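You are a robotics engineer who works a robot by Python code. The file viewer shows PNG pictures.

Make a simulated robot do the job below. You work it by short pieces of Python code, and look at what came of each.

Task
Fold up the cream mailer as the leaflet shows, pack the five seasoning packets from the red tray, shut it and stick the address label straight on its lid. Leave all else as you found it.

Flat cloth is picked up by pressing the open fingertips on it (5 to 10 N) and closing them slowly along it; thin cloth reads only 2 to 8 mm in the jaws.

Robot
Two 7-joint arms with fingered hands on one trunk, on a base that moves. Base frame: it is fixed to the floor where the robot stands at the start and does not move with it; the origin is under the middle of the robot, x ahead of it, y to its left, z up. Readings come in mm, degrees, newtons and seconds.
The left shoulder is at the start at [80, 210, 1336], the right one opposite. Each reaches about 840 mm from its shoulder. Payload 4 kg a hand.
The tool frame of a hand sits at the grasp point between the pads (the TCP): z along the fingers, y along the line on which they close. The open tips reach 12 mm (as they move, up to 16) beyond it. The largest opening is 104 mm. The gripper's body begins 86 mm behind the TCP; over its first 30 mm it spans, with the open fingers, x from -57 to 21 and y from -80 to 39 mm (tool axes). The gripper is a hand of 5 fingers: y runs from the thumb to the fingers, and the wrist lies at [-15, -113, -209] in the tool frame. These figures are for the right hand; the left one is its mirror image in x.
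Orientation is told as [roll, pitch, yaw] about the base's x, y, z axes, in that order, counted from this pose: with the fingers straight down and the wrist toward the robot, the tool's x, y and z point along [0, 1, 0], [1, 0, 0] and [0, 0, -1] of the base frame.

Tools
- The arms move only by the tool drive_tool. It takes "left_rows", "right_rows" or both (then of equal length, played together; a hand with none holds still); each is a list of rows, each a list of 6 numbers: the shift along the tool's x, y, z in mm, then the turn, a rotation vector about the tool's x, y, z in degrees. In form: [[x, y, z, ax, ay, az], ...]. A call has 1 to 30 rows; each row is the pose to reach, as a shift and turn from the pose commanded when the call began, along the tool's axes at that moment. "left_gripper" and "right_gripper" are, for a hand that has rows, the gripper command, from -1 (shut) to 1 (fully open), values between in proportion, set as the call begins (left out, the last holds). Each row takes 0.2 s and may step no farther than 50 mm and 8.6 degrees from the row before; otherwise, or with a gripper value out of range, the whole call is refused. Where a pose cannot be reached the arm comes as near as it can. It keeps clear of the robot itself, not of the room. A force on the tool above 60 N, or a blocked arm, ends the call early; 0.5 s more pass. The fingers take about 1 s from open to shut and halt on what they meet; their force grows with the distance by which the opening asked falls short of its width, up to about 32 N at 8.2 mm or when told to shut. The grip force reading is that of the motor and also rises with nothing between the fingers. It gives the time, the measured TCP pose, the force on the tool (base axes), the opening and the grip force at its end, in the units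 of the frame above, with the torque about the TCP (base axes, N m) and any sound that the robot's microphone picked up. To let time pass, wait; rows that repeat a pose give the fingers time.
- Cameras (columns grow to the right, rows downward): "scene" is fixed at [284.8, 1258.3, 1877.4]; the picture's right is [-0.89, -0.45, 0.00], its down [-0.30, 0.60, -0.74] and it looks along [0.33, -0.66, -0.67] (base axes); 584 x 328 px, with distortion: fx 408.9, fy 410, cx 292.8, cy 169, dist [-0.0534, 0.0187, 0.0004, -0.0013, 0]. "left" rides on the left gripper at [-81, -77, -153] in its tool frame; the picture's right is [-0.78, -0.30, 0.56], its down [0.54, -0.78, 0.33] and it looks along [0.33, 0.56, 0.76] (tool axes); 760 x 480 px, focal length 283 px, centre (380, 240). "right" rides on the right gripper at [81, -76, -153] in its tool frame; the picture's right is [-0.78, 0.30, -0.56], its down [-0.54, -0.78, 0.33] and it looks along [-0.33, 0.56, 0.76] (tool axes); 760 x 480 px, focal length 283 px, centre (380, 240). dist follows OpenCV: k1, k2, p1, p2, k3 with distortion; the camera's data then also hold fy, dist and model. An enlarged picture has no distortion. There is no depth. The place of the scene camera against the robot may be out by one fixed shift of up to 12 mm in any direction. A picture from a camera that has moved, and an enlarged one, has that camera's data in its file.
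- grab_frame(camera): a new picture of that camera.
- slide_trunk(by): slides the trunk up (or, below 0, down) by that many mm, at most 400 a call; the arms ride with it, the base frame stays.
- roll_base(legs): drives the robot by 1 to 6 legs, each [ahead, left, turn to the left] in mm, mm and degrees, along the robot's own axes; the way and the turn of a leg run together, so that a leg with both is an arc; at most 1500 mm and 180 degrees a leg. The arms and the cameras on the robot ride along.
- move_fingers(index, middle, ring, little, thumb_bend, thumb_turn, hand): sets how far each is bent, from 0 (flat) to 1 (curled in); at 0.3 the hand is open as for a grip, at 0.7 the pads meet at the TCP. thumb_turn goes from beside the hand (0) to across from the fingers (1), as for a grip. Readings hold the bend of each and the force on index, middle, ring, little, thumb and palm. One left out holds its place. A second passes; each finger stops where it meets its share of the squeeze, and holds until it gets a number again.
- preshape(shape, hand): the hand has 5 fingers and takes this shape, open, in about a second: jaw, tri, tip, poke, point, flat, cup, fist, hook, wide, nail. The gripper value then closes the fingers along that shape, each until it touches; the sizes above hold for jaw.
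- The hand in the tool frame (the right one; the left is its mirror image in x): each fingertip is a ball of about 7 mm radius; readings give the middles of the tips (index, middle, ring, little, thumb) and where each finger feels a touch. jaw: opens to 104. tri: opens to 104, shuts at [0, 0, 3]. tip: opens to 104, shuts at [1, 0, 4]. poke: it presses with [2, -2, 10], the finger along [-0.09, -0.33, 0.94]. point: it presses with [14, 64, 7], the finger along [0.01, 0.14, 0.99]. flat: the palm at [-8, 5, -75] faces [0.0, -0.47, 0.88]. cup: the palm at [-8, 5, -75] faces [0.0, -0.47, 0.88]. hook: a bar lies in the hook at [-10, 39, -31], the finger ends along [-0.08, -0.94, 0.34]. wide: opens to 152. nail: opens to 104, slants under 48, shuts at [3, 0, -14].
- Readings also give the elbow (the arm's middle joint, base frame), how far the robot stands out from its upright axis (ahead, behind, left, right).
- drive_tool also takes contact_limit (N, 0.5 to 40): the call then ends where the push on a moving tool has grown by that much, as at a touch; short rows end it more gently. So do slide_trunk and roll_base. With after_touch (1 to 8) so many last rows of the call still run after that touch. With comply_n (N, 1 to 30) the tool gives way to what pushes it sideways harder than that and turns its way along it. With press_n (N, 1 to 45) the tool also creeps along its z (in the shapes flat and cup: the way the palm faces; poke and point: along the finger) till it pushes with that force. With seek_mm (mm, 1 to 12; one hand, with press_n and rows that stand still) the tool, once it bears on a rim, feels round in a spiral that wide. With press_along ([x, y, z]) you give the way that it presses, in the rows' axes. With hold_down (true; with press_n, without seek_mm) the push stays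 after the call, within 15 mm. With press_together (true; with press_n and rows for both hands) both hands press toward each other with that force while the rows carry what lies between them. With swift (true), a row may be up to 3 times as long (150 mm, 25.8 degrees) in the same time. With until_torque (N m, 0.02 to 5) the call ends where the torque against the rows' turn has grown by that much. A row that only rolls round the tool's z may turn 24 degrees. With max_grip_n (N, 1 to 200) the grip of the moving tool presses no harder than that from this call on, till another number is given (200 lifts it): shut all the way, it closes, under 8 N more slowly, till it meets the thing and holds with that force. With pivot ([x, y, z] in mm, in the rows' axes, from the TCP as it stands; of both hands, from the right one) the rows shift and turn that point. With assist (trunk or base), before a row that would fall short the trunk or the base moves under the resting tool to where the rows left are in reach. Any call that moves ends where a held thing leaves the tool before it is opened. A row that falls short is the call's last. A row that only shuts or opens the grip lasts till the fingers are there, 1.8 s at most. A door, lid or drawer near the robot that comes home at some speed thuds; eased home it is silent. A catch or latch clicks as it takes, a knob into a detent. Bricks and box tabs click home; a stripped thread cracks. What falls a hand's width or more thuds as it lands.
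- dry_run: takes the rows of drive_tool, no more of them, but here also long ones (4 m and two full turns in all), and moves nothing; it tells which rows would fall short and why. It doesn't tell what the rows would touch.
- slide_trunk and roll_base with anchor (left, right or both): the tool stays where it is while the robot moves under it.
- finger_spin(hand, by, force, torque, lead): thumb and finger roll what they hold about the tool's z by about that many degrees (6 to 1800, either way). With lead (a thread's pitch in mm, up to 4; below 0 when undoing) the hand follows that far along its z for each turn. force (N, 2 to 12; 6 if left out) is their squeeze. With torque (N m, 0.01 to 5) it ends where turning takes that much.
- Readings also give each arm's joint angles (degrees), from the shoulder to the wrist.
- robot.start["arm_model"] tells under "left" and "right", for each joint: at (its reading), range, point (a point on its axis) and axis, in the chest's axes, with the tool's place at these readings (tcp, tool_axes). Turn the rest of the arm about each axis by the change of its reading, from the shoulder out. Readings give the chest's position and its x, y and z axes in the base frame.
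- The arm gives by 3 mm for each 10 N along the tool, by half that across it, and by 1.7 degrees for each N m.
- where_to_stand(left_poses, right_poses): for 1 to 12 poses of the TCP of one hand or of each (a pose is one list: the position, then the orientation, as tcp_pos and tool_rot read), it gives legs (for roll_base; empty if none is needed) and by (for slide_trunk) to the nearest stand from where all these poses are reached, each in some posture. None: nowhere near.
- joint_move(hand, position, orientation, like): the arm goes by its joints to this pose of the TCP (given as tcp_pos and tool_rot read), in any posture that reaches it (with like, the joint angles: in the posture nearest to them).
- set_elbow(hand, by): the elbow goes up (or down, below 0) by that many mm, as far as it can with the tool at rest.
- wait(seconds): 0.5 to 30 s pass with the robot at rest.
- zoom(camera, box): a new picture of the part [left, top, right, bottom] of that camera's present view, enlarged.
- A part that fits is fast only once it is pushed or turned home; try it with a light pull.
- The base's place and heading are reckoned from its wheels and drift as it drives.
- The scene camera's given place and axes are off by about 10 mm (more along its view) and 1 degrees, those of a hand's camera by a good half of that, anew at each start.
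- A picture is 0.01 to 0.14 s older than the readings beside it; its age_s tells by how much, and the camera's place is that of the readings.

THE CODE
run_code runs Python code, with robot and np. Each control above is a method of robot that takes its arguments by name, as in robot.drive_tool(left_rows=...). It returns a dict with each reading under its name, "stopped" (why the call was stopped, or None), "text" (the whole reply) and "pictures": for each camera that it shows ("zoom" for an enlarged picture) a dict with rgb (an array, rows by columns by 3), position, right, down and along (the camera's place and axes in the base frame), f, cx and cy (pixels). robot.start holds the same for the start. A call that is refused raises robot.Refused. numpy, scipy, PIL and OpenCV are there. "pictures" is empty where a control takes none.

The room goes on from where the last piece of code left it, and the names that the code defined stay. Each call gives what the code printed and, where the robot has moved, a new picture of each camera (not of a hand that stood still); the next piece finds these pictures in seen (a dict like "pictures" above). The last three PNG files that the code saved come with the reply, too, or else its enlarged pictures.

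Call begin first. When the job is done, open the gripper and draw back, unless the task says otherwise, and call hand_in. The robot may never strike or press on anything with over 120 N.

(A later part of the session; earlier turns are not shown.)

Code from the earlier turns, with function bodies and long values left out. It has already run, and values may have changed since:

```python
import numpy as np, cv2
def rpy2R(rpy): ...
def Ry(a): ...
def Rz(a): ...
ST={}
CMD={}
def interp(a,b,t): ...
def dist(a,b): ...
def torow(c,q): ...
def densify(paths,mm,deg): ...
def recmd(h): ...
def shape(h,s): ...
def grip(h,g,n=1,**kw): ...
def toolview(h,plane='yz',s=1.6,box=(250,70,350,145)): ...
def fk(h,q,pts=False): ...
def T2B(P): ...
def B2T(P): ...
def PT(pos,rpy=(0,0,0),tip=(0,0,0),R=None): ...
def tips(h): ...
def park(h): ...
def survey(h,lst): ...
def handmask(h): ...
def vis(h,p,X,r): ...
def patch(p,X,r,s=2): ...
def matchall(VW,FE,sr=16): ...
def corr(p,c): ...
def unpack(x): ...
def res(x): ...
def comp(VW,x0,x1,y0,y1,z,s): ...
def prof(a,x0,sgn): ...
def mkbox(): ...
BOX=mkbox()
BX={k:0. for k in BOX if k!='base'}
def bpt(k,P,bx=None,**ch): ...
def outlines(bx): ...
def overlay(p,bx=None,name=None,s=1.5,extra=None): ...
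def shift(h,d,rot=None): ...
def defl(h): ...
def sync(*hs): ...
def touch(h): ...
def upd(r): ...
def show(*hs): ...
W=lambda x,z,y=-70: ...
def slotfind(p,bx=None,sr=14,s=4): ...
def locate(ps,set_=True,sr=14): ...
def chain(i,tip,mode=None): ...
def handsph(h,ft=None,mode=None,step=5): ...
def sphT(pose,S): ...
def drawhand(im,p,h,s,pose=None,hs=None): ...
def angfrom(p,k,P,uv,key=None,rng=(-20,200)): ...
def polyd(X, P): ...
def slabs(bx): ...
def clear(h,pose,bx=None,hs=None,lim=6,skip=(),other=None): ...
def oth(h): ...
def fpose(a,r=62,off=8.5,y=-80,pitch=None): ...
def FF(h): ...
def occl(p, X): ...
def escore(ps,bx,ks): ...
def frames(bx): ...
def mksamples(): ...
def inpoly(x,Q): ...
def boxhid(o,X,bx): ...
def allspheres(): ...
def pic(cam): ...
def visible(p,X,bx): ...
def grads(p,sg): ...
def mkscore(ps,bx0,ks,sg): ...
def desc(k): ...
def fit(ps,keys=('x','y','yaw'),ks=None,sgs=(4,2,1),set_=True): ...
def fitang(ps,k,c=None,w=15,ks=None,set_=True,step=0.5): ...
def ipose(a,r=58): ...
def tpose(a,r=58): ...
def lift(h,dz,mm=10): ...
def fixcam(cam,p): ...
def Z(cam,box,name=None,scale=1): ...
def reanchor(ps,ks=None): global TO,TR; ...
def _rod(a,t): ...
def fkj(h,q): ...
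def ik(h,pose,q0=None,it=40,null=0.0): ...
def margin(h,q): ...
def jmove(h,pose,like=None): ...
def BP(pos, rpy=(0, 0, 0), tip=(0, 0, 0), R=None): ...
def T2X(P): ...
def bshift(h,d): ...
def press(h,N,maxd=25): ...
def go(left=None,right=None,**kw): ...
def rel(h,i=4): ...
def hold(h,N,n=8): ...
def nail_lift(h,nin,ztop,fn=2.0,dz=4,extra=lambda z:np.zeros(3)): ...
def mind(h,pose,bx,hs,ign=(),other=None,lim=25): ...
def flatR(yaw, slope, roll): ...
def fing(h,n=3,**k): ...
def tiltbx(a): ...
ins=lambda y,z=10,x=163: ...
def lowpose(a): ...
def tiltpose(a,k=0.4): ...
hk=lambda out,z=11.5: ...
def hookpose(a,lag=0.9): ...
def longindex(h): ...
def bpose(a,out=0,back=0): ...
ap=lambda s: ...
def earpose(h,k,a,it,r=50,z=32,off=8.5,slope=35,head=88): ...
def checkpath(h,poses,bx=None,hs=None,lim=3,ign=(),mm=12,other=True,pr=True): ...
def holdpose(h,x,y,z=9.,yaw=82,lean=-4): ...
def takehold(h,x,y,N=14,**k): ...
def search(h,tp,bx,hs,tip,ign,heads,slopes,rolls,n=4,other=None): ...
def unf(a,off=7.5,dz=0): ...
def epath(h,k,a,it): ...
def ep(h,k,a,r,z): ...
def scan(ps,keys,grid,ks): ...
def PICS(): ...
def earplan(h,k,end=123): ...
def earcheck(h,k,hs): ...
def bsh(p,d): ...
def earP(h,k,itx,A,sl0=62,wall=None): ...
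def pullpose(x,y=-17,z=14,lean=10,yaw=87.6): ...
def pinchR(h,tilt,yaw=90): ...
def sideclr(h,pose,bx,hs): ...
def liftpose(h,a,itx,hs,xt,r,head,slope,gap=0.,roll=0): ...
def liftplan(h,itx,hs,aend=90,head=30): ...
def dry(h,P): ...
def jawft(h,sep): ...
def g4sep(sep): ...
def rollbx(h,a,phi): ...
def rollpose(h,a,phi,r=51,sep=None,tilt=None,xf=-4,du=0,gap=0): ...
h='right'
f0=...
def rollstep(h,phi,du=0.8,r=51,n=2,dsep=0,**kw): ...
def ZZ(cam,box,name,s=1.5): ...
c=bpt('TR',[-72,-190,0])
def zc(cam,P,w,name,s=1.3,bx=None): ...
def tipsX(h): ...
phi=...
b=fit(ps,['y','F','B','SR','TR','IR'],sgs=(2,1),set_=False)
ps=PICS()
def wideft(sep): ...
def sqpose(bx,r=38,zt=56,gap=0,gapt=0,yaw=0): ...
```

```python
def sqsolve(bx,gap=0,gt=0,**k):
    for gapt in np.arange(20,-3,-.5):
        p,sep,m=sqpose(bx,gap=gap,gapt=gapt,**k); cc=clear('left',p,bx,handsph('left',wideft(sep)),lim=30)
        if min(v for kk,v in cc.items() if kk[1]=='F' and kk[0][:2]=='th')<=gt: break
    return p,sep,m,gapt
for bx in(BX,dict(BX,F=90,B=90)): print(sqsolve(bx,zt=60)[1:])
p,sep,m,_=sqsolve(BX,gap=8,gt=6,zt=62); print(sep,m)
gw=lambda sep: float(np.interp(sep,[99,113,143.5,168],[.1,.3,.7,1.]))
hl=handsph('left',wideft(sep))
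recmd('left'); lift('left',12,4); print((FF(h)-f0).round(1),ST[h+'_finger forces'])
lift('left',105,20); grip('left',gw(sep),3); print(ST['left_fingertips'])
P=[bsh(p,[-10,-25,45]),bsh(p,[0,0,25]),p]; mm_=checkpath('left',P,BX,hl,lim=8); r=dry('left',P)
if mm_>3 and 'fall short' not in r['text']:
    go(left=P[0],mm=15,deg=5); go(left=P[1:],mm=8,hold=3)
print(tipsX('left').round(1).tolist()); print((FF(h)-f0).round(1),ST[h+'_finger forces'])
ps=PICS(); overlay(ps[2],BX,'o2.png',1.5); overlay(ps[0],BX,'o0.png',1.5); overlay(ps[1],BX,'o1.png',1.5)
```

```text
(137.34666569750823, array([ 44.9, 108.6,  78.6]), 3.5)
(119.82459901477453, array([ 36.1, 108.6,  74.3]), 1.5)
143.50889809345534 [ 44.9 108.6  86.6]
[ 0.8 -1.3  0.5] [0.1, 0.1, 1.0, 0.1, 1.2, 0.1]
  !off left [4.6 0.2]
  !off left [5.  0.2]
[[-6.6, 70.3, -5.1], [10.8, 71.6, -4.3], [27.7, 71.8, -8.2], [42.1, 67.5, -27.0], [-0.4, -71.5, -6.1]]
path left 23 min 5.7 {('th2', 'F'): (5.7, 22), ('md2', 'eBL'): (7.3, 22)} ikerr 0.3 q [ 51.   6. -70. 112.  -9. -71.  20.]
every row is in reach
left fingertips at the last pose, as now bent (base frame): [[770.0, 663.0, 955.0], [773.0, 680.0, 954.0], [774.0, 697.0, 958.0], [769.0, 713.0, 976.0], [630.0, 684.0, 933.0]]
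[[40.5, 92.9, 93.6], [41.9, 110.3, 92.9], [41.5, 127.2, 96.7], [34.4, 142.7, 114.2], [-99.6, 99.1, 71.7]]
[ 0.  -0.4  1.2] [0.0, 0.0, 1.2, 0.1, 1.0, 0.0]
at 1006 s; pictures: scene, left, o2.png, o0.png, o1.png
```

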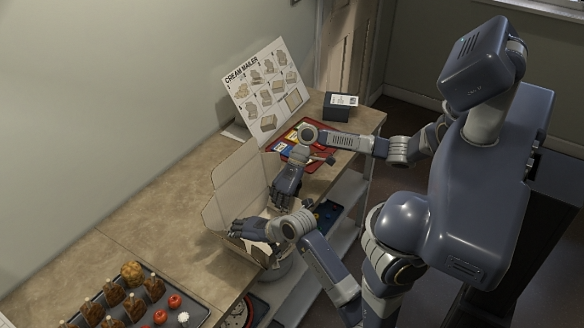

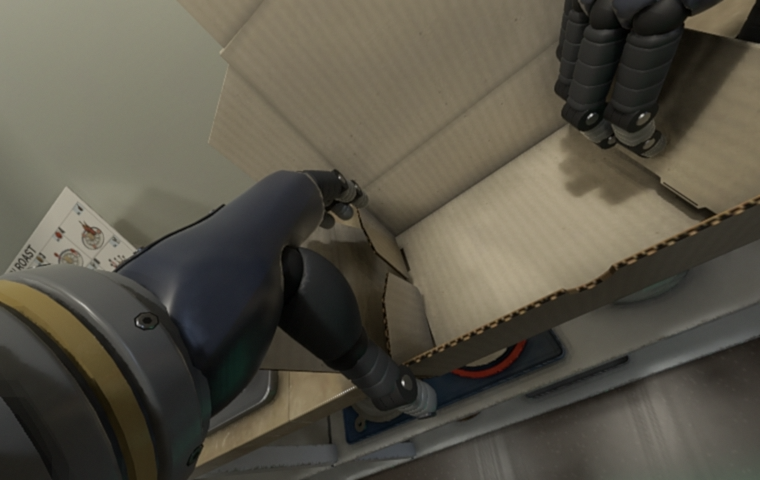

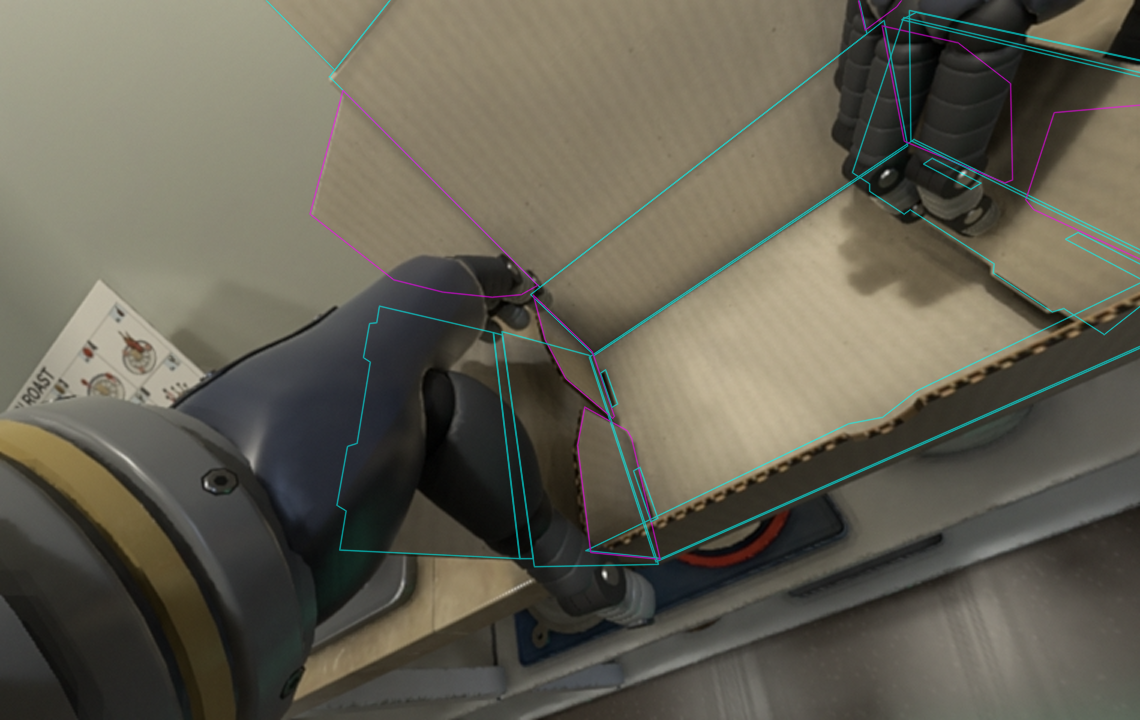

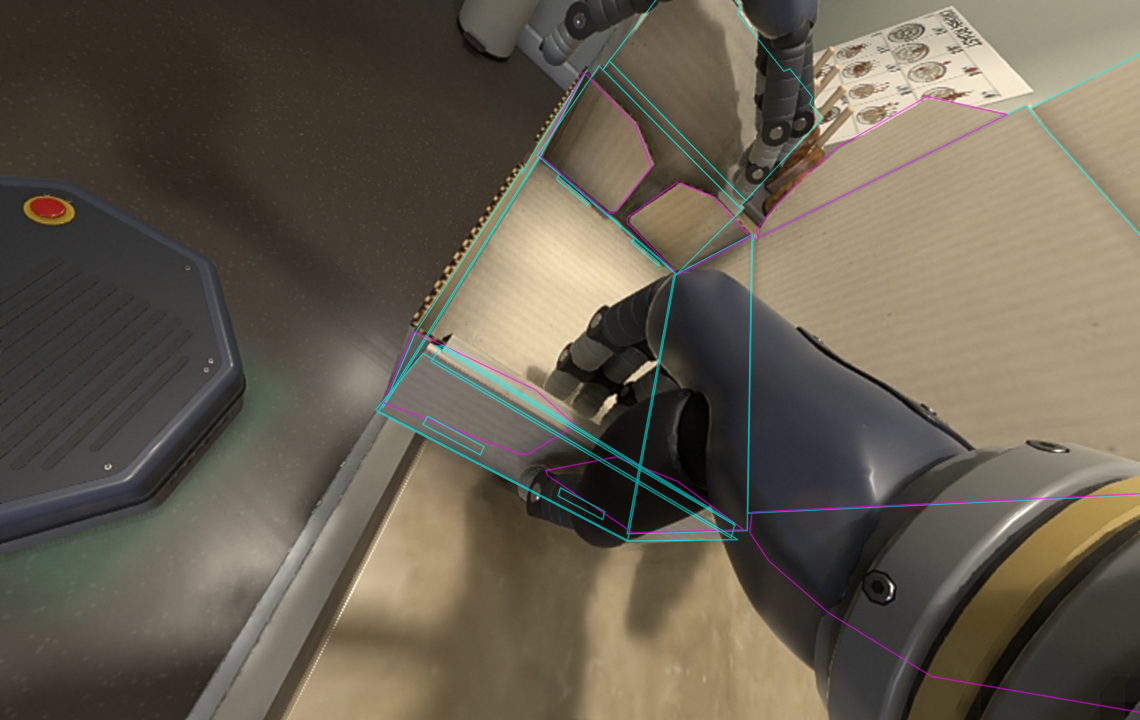

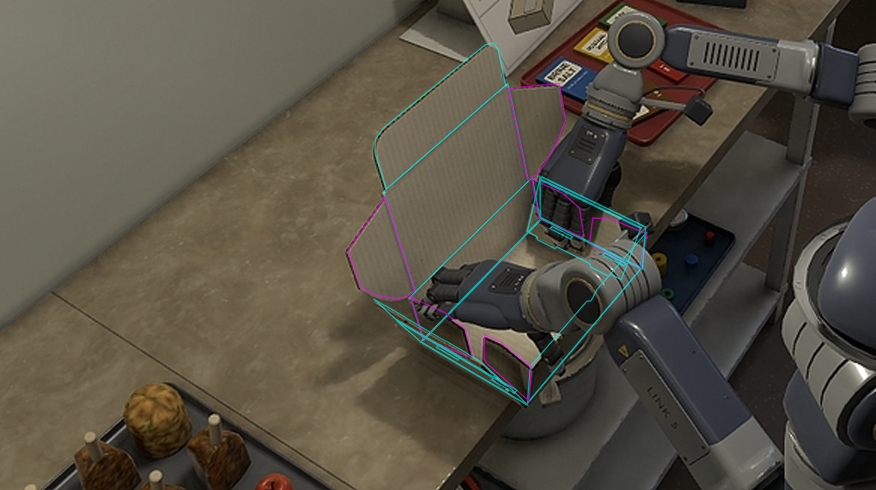

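```python
fit(ps,['x','y','yaw'],sgs=(2,1)); fit(ps,['F','B','eFL','eBL','SL'],sgs=(2,1))
grip('left',0.58,3); ft=np.array(ST['left_fingertips']); print(ft)
def sq2(bx,ft,r=38,gap=0,tau=9):
    m=T2X(bpt('eBL',[74+66.6,111.5+r,0],bx))+[0,0,7+gap]
    return BP(m,R=Ry(-tau),tip=ft[1]) if False else BP(m,R=Ry(-tau)@rpy2R([0,0,0]),tip=ft[1])
for r_ in(38,41,44):
    p=sq2(BX,ft,r=r_,gap=3); print(r_,clear('left',p,BX,handsph('left',ft),lim=8))
p=sq2(BX,ft,r=42,gap=4); go(left=p,mm=4,hold=3); print(tipsX('left').round(1).tolist(),ST['left_finger forces'])
e=bpt('eBL',[74+66.6,111.5+40,0]); zc('left',e,50,'z1.png',1.3,BX); zc('right',e,40,'z2.png',1.3,BX)
```

```text
fit {'x': -91.5, 'y': 2.1, 'yaw': -1.2} score 0.51 n 980
fit {'F': 83.7, 'B': 82.8, 'eFL': 99.4, 'eBL': 94.6, 'SL': 67.5} score 0.52 n 984
[[ -6.2  66.5  -1.3]
 [ 11.1  67.4   0.6]
 [ 27.8  67.6  -5.6]
 [ 43.3  61.8 -21.9]
 [ -0.7 -68.2  -2.3]]
38 {('th2', 'F'): -0.2, ('md2', 'eBL'): 2.3}
41 {('th2', 'F'): 2.7, ('md2', 'eBL'): 2.5}
44 {('th2', 'F'): 5.6, ('md2', 'eBL'): 2.7}
[[39.2, 92.1, 83.6], [40.4, 109.4, 81.8], [39.6, 126.1, 88.0], [34.8, 141.6, 106.3], [-93.0, 99.1, 65.3]] [0.1, 0.0, 0.0, 0.0, 0.0, 0.0]
at 1009 s; pictures: scene, left, z1.png, z2.png
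```

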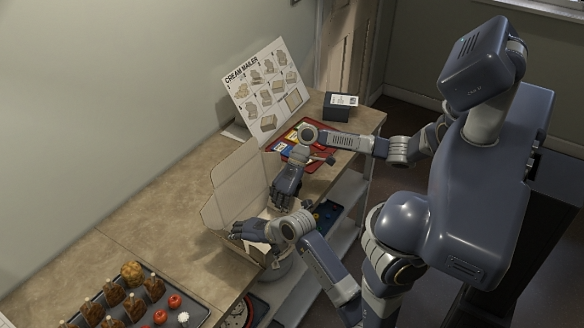

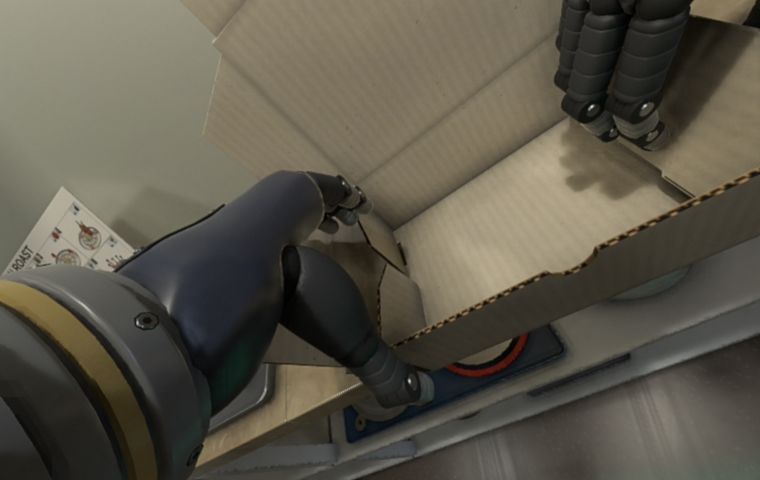

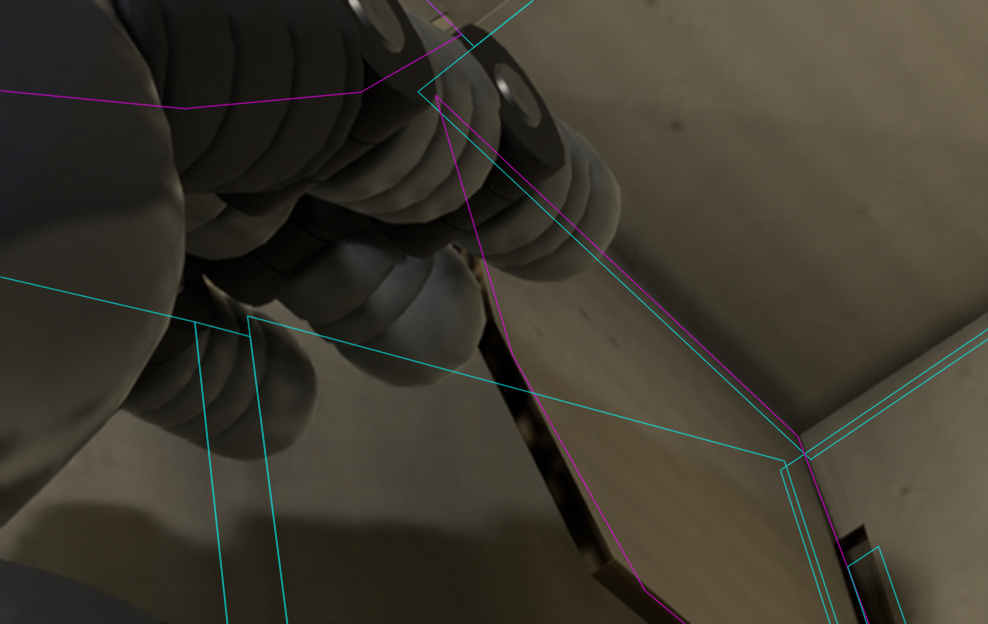

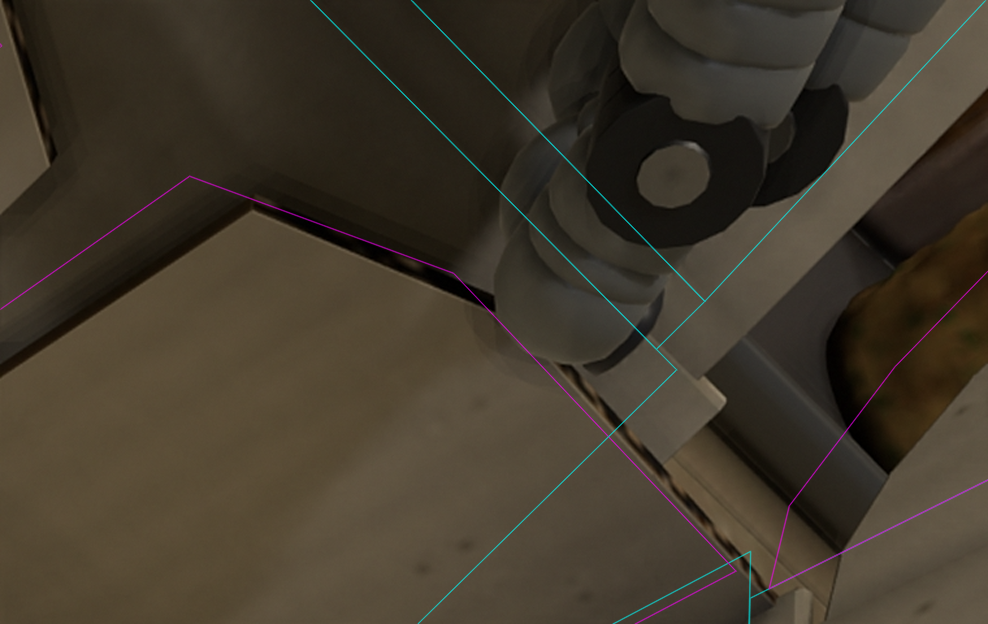

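```python
grip('left',0.67,3); ft=np.array(ST['left_fingertips']); 
p=sq2(BX,ft,r=35,gap=3); print(clear('left',p,BX,handsph('left',ft),lim=8)); go(left=p,mm=4,hold=3); fl0=FF('left')
go(left=bsh(CMD['left'],[-2,0,-5]),mm=2,hold=3); print(tipsX('left')[[1,4]].round(1).tolist(),ST['left_finger forces'],(FF('left')-fl0).round(1))
for g in(0.59,0.51):
    go(left=bsh(CMD['left'],[-0.5,0,0]),left_gripper=g,hold=3); print(g,tipsX('left')[[1,4]].round(1).tolist(),ST['left_finger forces'],(FF('left')-fl0).round(1))
ps=PICS(); b=fit(ps,['F','B','eFL','eBL'],sgs=(4,2,1),set_=False); overlay(ps[2],b,'o2.png',1.5); overlay(ps[1],b,'o1.png',1.5); zc('left',e,50,'z1.png',1.3,b)
```

```text
{('th2', 'F'): 3.0, ('md2', 'eBL'): 2.1}
[[43.7, 110.2, 76.5], [-95.1, 99.9, 54.9]] [0.0, 3.9, 0.1, 0.0, 0.1, 0.0] [-1.3  0.   3.2]
  >> stopped in row 4 (left hand): the held thing left the tool; the commanded pose is now the measured one
0.59 [[42.6, 111.3, 76.4], [-91.9, 100.5, 54.8]] [0.0, 0.1, 0.0, 0.0, 0.0, 0.1] [-1.   0.   5.6]
0.51 [[38.4, 110.7, 72.8], [-88.8, 99.6, 54.0]] [0.1, 0.1, 0.1, 0.0, 0.0, 0.0] [-0.1 -0.4  0.5]
fit {'F': 95.6, 'B': 86.6, 'eFL': 87.6, 'eBL': 101.5} score 0.22 n 870
at 1016 s; pictures: scene, left, o2.png, o1.png, z1.png
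```

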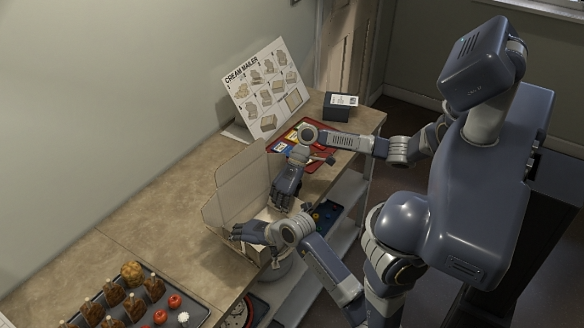

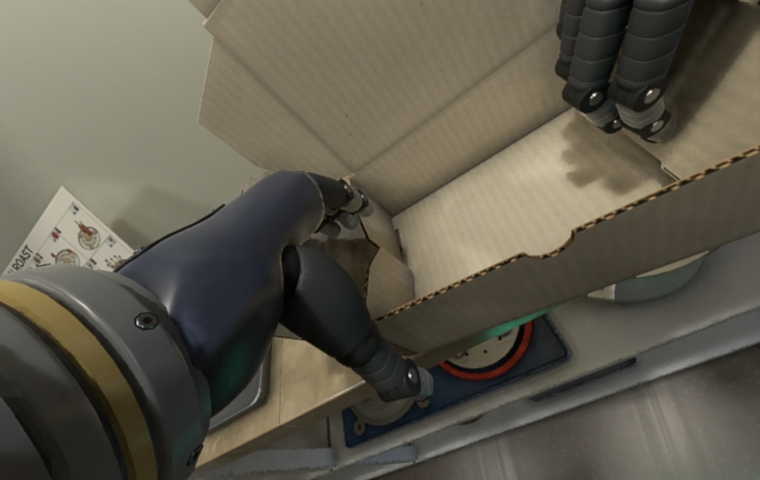

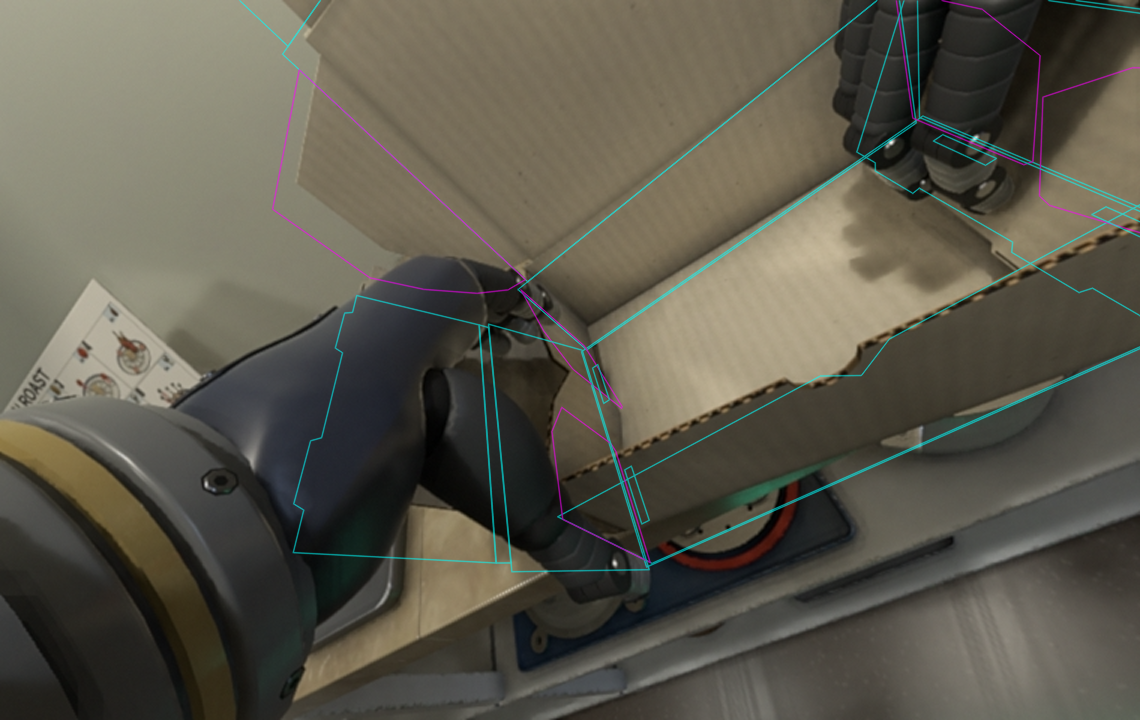

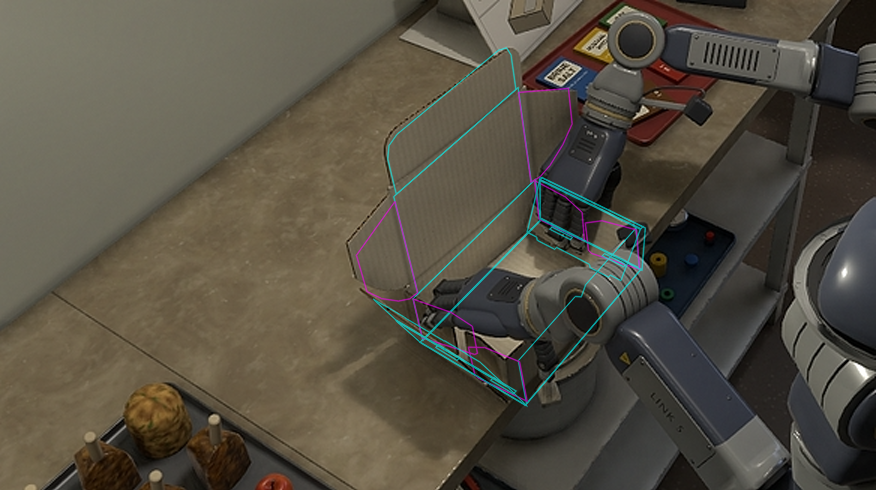

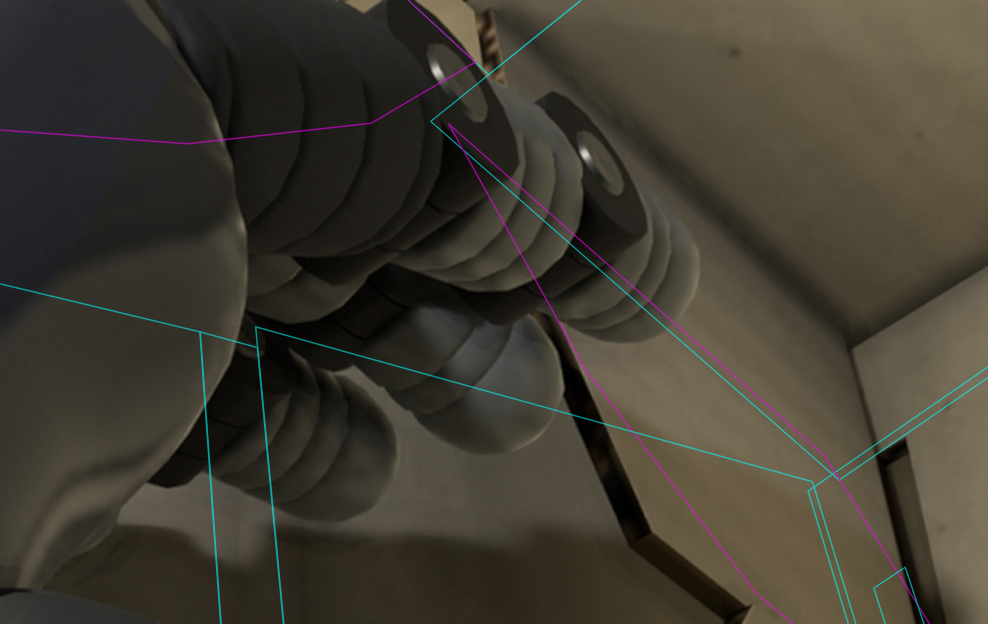

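```python
upd(robot.wait(seconds=.5)); print(FF('left')-fl0,ST['left_finger forces'],FF(h)-f0,ST[h+'_finger forces'],tipsX(h)[[0,1,4]].round(1).tolist())
ps=PICS(); ZZ('scene',[190,130,340,290],'z1.png',2.5); overlay(ps[0],BX,'o0.png',1.5); overlay(ps[2],BX,'o2.png',1.5)
```

```text
[-0.5 -0.1  0. ] [0.0, 0.1, 0.0, 0.1, 0.0, 0.0] [-0.1 -0.6  0.4] [0.8, 0.1, 0.4, 0.0, 0.8, 0.1] [[-13.0, -79.0, 34.6], [3.6, -79.0, 35.2], [-6.2, -123.5, 33.3]]
at 1017 s; pictures: scene, z1.png, o0.png, o2.png
```

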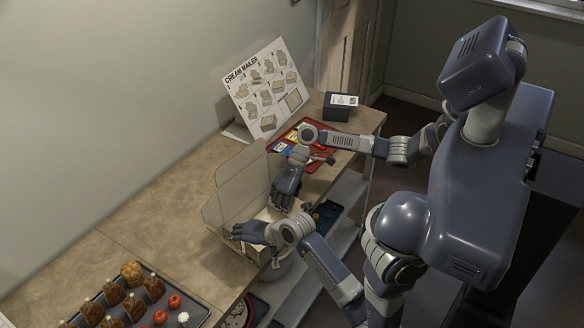

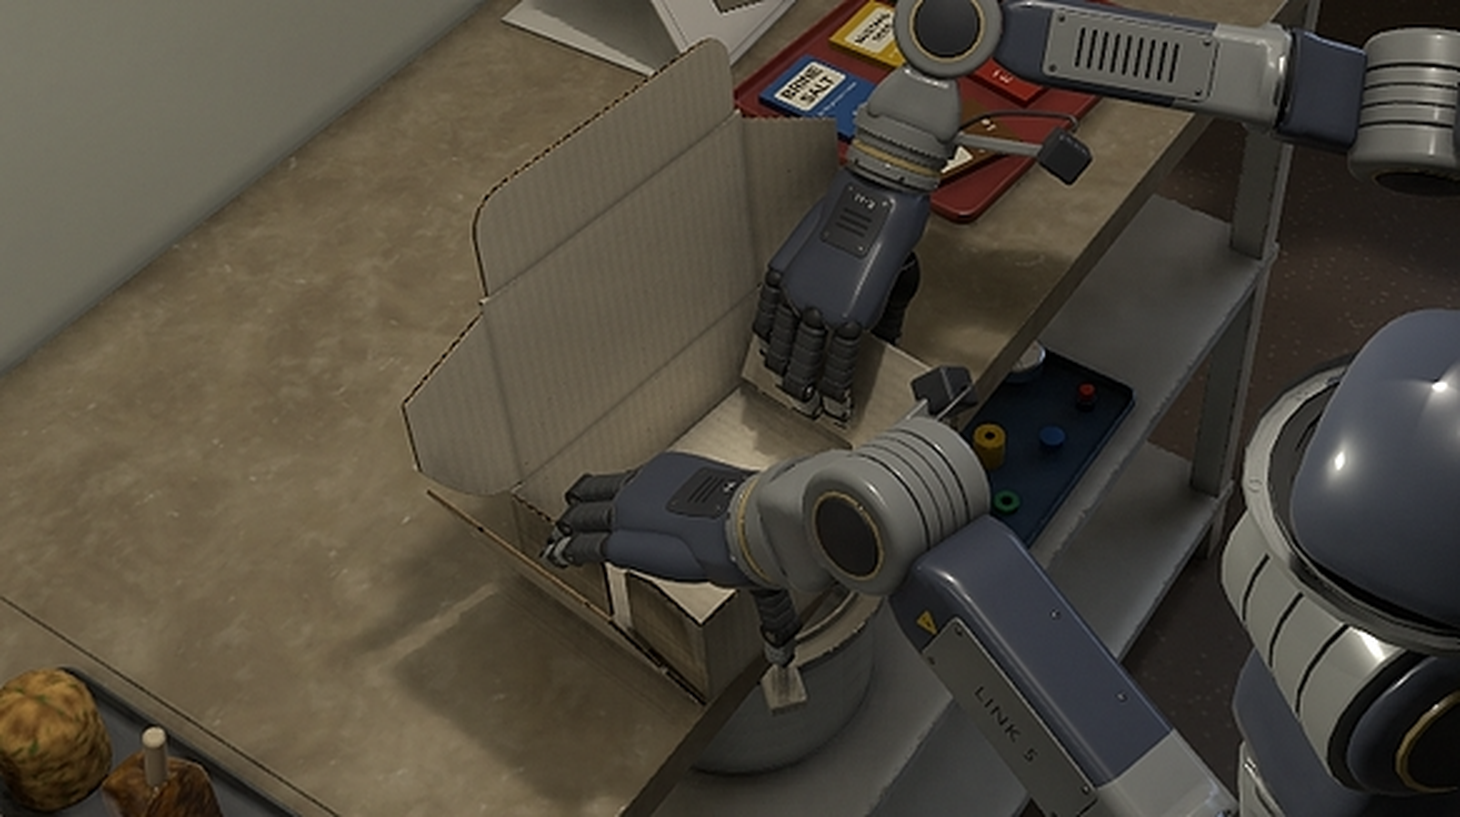

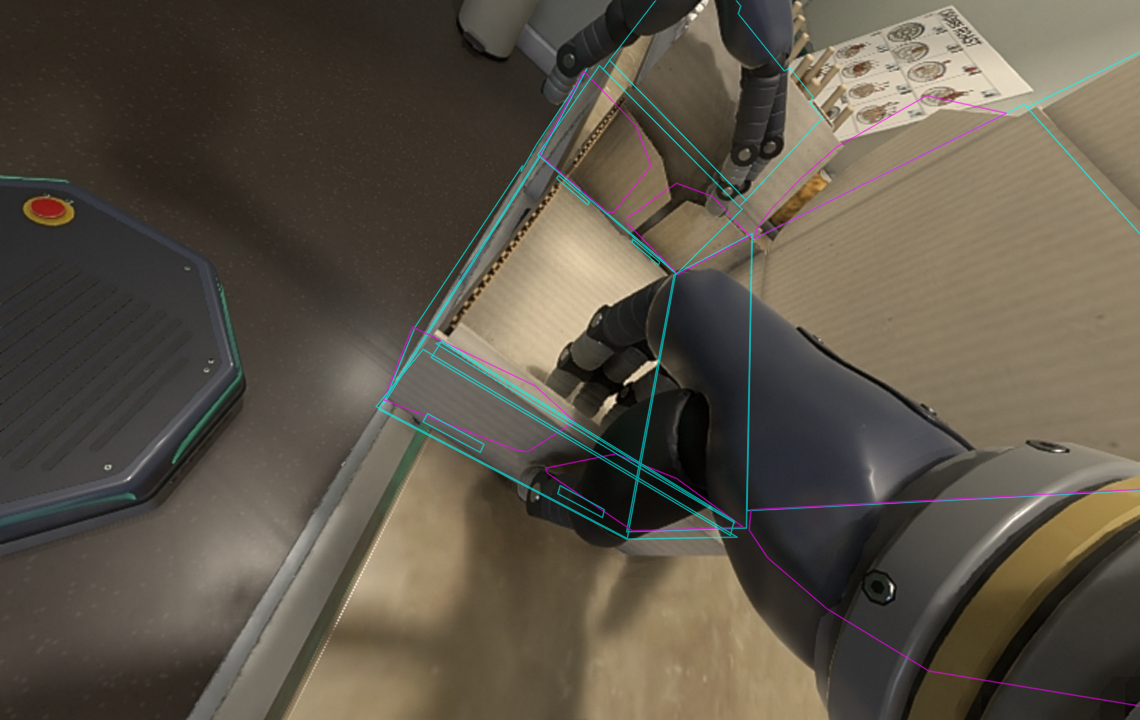

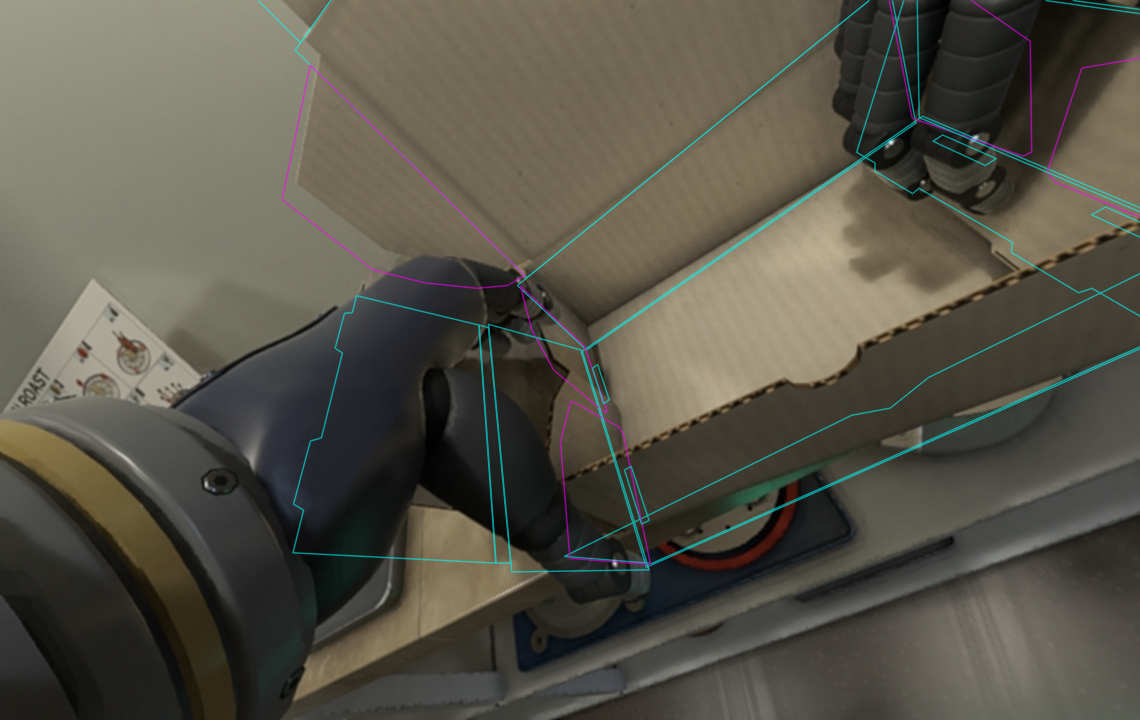

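```python
sv=dict(BX); best=None
for dx,dyaw in[(8,-3),(10,-4),(12,-3),(7,-5)]:
    BX.update(sv); BX.update(x=sv['x']+dx,yaw=sv['yaw']+dyaw,F=90,B=90,SR=89,TR=85,IR=66)
    b=fit(ps,['x','y','yaw','F','B'],sgs=(5,3,1.5),set_=False); f,n=mkscore(ps,b,list(BOX),1.5); sc=f(b)
    if best is None or sc>best[0]: best=(sc,b)
BX.update(best[1]); fit(ps,['F','B','lid','SR','TR','IR','SL','eFL','eBL'],sgs=(2,1)); fit(ps,['x','y','yaw'],sgs=(2,1))
overlay(ps[0],BX,'o0.png',1.5); overlay(ps[2],BX,'o2.png',1.5); overlay(ps[1],BX,'o1.png',1.5)
```

```text
fit {'x': -81.4, 'y': 2.5, 'yaw': -6.6, 'F': 89.1, 'B': 88.2} score 0.55 n 940
fit {'x': -81.4, 'y': 2.4, 'yaw': -6.6, 'F': 89.2, 'B': 88.2} score 0.55 n 941
fit {'x': -81.3, 'y': 2.4, 'yaw': -6.6, 'F': 89.1, 'B': 88.2} score 0.55 n 940
fit {'x': -81.4, 'y': 2.5, 'yaw': -6.6, 'F': 89.2, 'B': 88.2} score 0.55 n 941
fit {'F': 89.0, 'B': 87.0, 'lid': 0.5, 'SR': 84.6, 'TR': 83.8, 'IR': 67.5, 'SL': 66.0, 'eFL': 101.1, 'eBL': 93.6} score 0.50 n 990
fit {'x': -81.5, 'y': 2.5, 'yaw': -6.6} score 0.50 n 983
at 1017 s; pictures: o0.png, o2.png, o1.png
```

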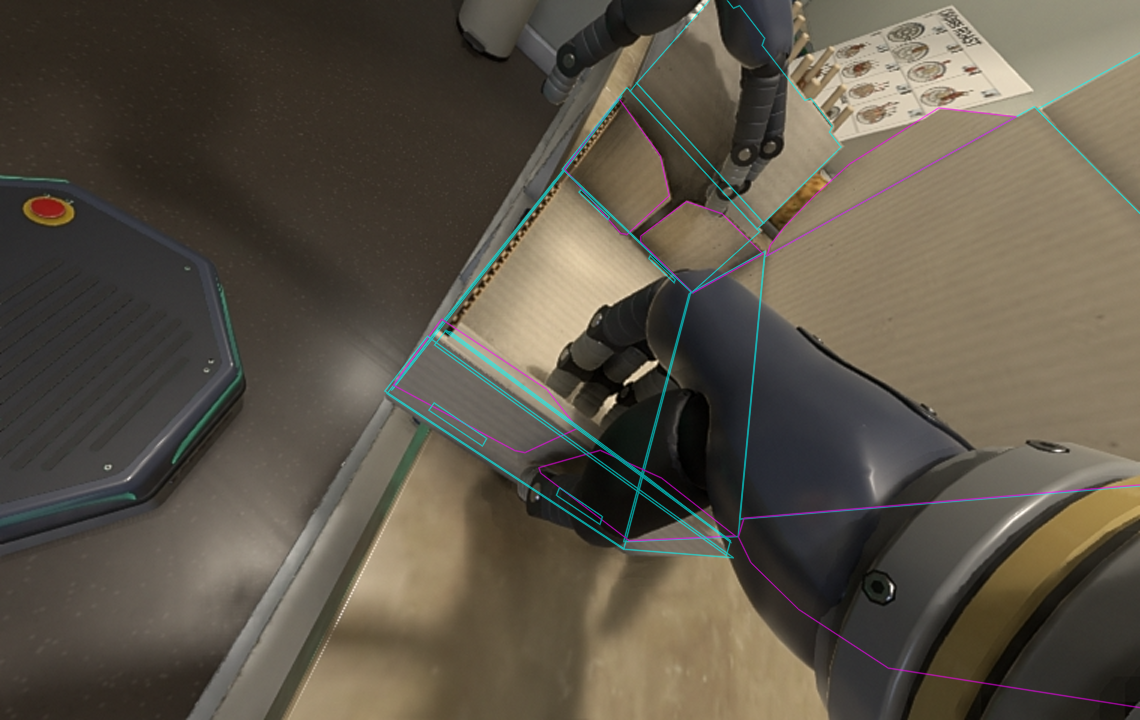

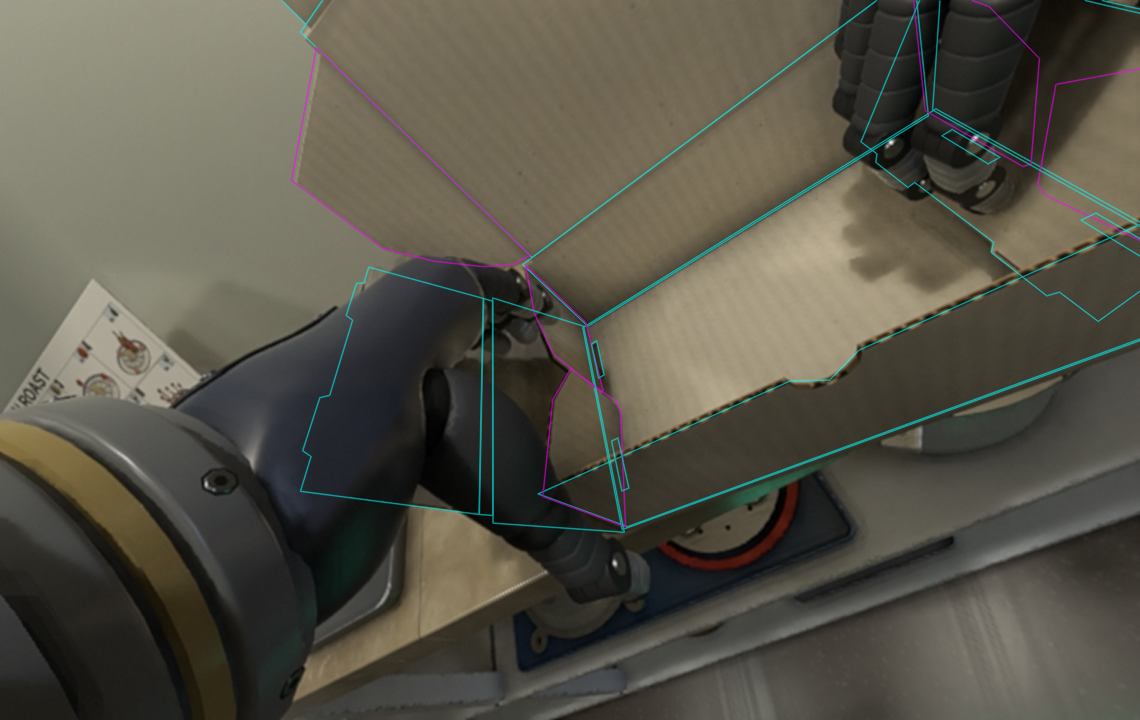

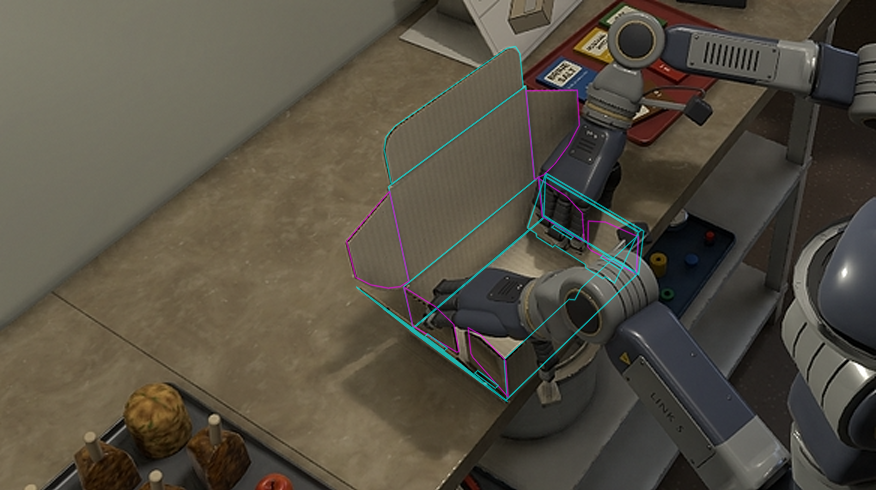

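```python
recmd('left'); go(left=bsh(CMD['left'],[-3,0,14]),mm=4); lift('left',45,12); grip('left',0.1,3); hl=handsph('left')
P=[holdpose('left',-25,45,125),holdpose('left',-12,37,110),holdpose('left',-12,37,9)]
m=checkpath('left',P,BX,hl,lim=10,ign=[('*','base'),('*','table')])
if m>3:
    go(left=P[:2],mm=15,deg=6); takehold('left',-12,37,18)
print((FF(h)-f0).round(1),ST[h+'_finger forces'])
ps=PICS(); fit(ps,['x','y','yaw'],sgs=(2,1)); fit(ps,['F','B','SR','TR','IR'],sgs=(2,1)); overlay(ps[0],BX,'o0.png',1.5); overlay(ps[2],BX,'o2.png',1.5)
print(tipsX(h).round(1).tolist())
```

```text
path left 29 min 4.3 {('th2', 'eFL'): (4.3, 26), ('th1', 'eFL'): (4.3, 26), ('th0', 'eFL'): (9.0, 28)} ikerr 0.2 q [ 32.  42. -64.  70.  70. -72. -68.]
  !off left [6.2 0.5]
hold left [-3.1  1.5 17.6] [3.4, 5.2, 0.0, 0.0, 9.7, 0.0]
[ 0.2 -0.8  0.2] [0.5, 0.0, 0.3, 0.0, 1.0, 0.0]
fit {'x': -81.9, 'y': 3.6, 'yaw': -6.8} score 0.42 n 820
fit {'F': 88.8, 'B': 86.5, 'SR': 84.4, 'TR': 78.4, 'IR': 70.7} score 0.43 n 811
[[-15.4, -81.7, 35.3], [1.3, -81.4, 35.8], [17.7, -83.7, 38.9], [34.3, -81.0, 51.0], [-4.2, -126.6, 33.9]]
at 1030 s; pictures: scene, left, o0.png, o2.png
```

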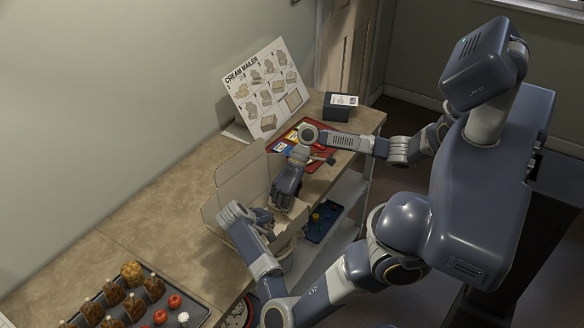

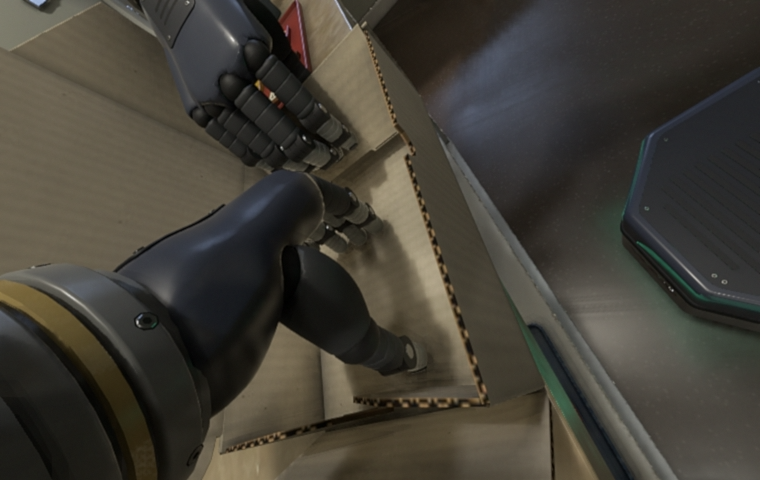

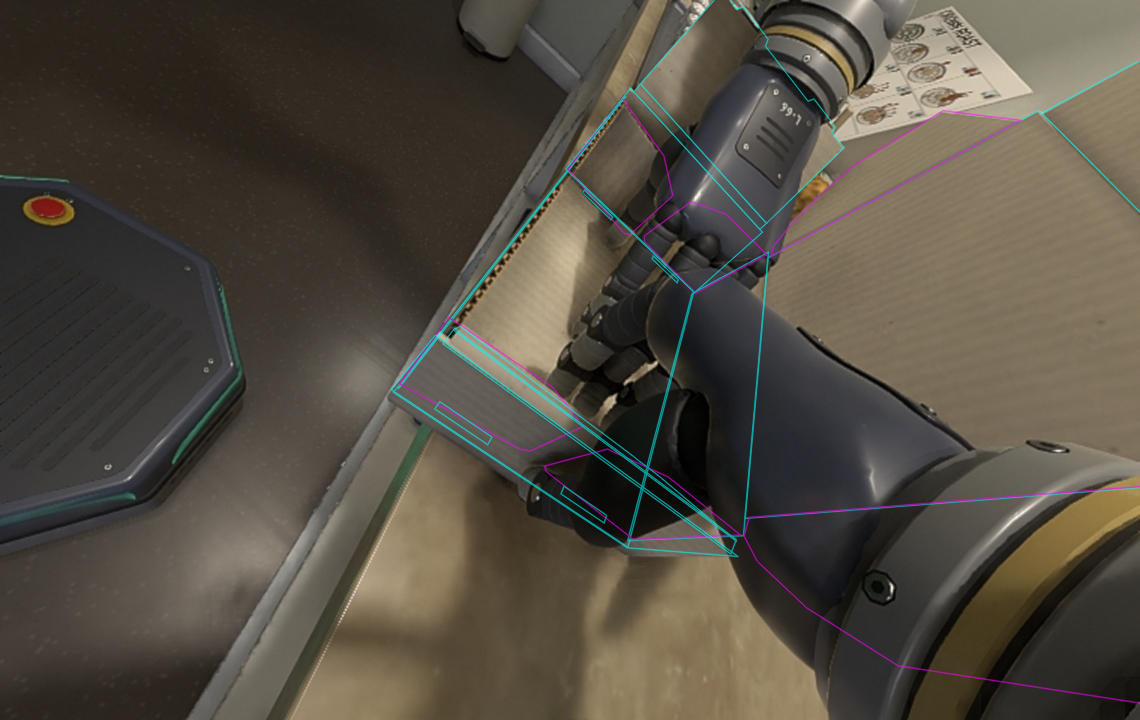

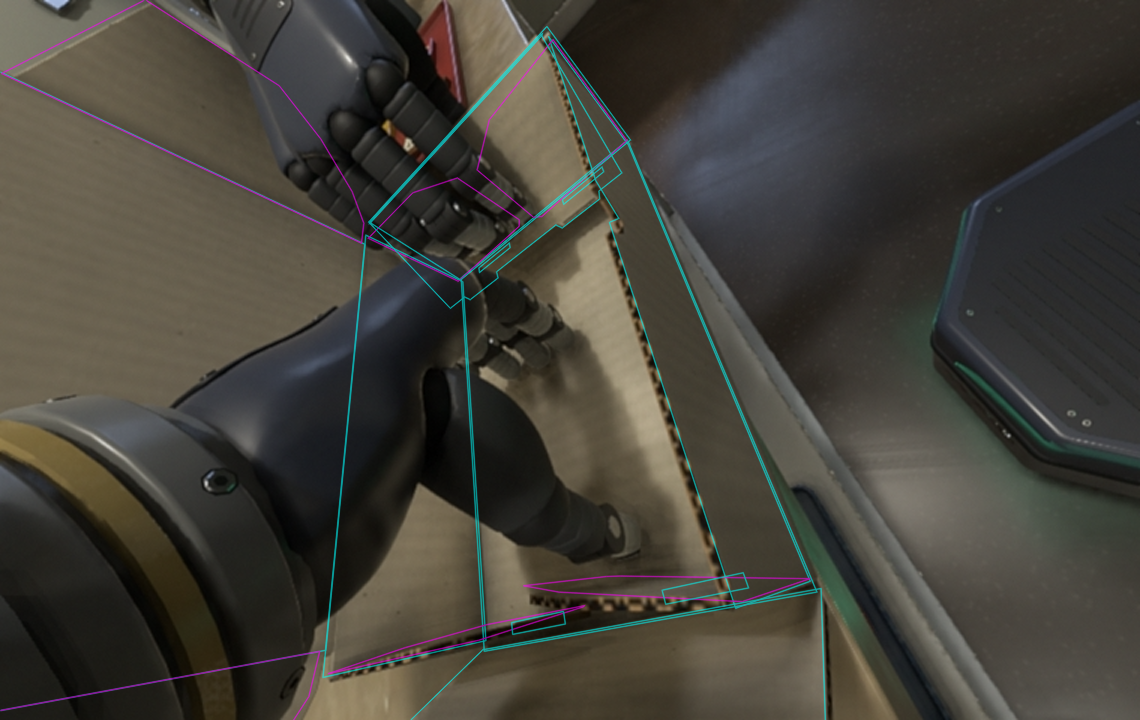

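```python
c=bpt('TR',[-72,-190,0])
for phi in(151,157,163,169):
    rr=rollstep(h,phi,du=-0.5,n=3); print('   ',tipsX(h)[[0,1,4]].round(1).tolist(),ST['right_gripper_force'])
    if rr['stopped'] or FF(h)[2]-f0[2]>9: break
zc('right',c,45,'z2.png')
ps=PICS(); BX.update(SR=90,TR=88,IR=phi-90); b=fit(ps,['y','F','B','SR','TR','IR'],sgs=(2,1),set_=False); overlay(ps[2],b,'o2.png',1.5); ZZ('scene',[250,170,330,240],'z3.png',2)
```

```text
151 44.7 None F [ 0.8 -2.3  0.5] [0.1, 0.0, 0.9, 0.0, 2.8, 0.0] sep 49.0
    [[-13.9, -77.8, 35.4], [3.5, -77.1, 36.5], [-6.3, -126.1, 33.8]] 0.1
  !off right [4.4 0.1]
157 40.3 None F [-0.  -7.4  0.8] [0.1, 0.1, 0.9, 0.0, 2.7, 0.1] sep 37.1
    [[-14.0, -83.7, 31.9], [3.5, -82.7, 32.7], [-7.1, -119.9, 33.1]] 2.0
163 35.5 None F [-0.5 -5.3  1.3] [0.5, 0.1, 0.6, 0.1, 3.2, 0.1] sep 32.4
    [[-13.2, -90.4, 28.9], [3.9, -89.0, 29.7], [-7.3, -121.4, 31.3]] 1.7
169 30.5 None F [-0.9 -5.6  1. ] [0.8, 0.2, 0.1, 0.0, 3.7, 0.0] sep 27.2
    [[-12.2, -94.7, 27.3], [4.7, -93.3, 28.9], [-6.2, -120.5, 28.9]] 2.8
fit {'y': 6.4, 'F': 90.3, 'B': 85.7, 'SR': 99.8, 'TR': 90.9, 'IR': 78.4} score 0.38 n 740
at 1036 s; pictures: scene, right, left, z2.png, o2.png, z3.png
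```

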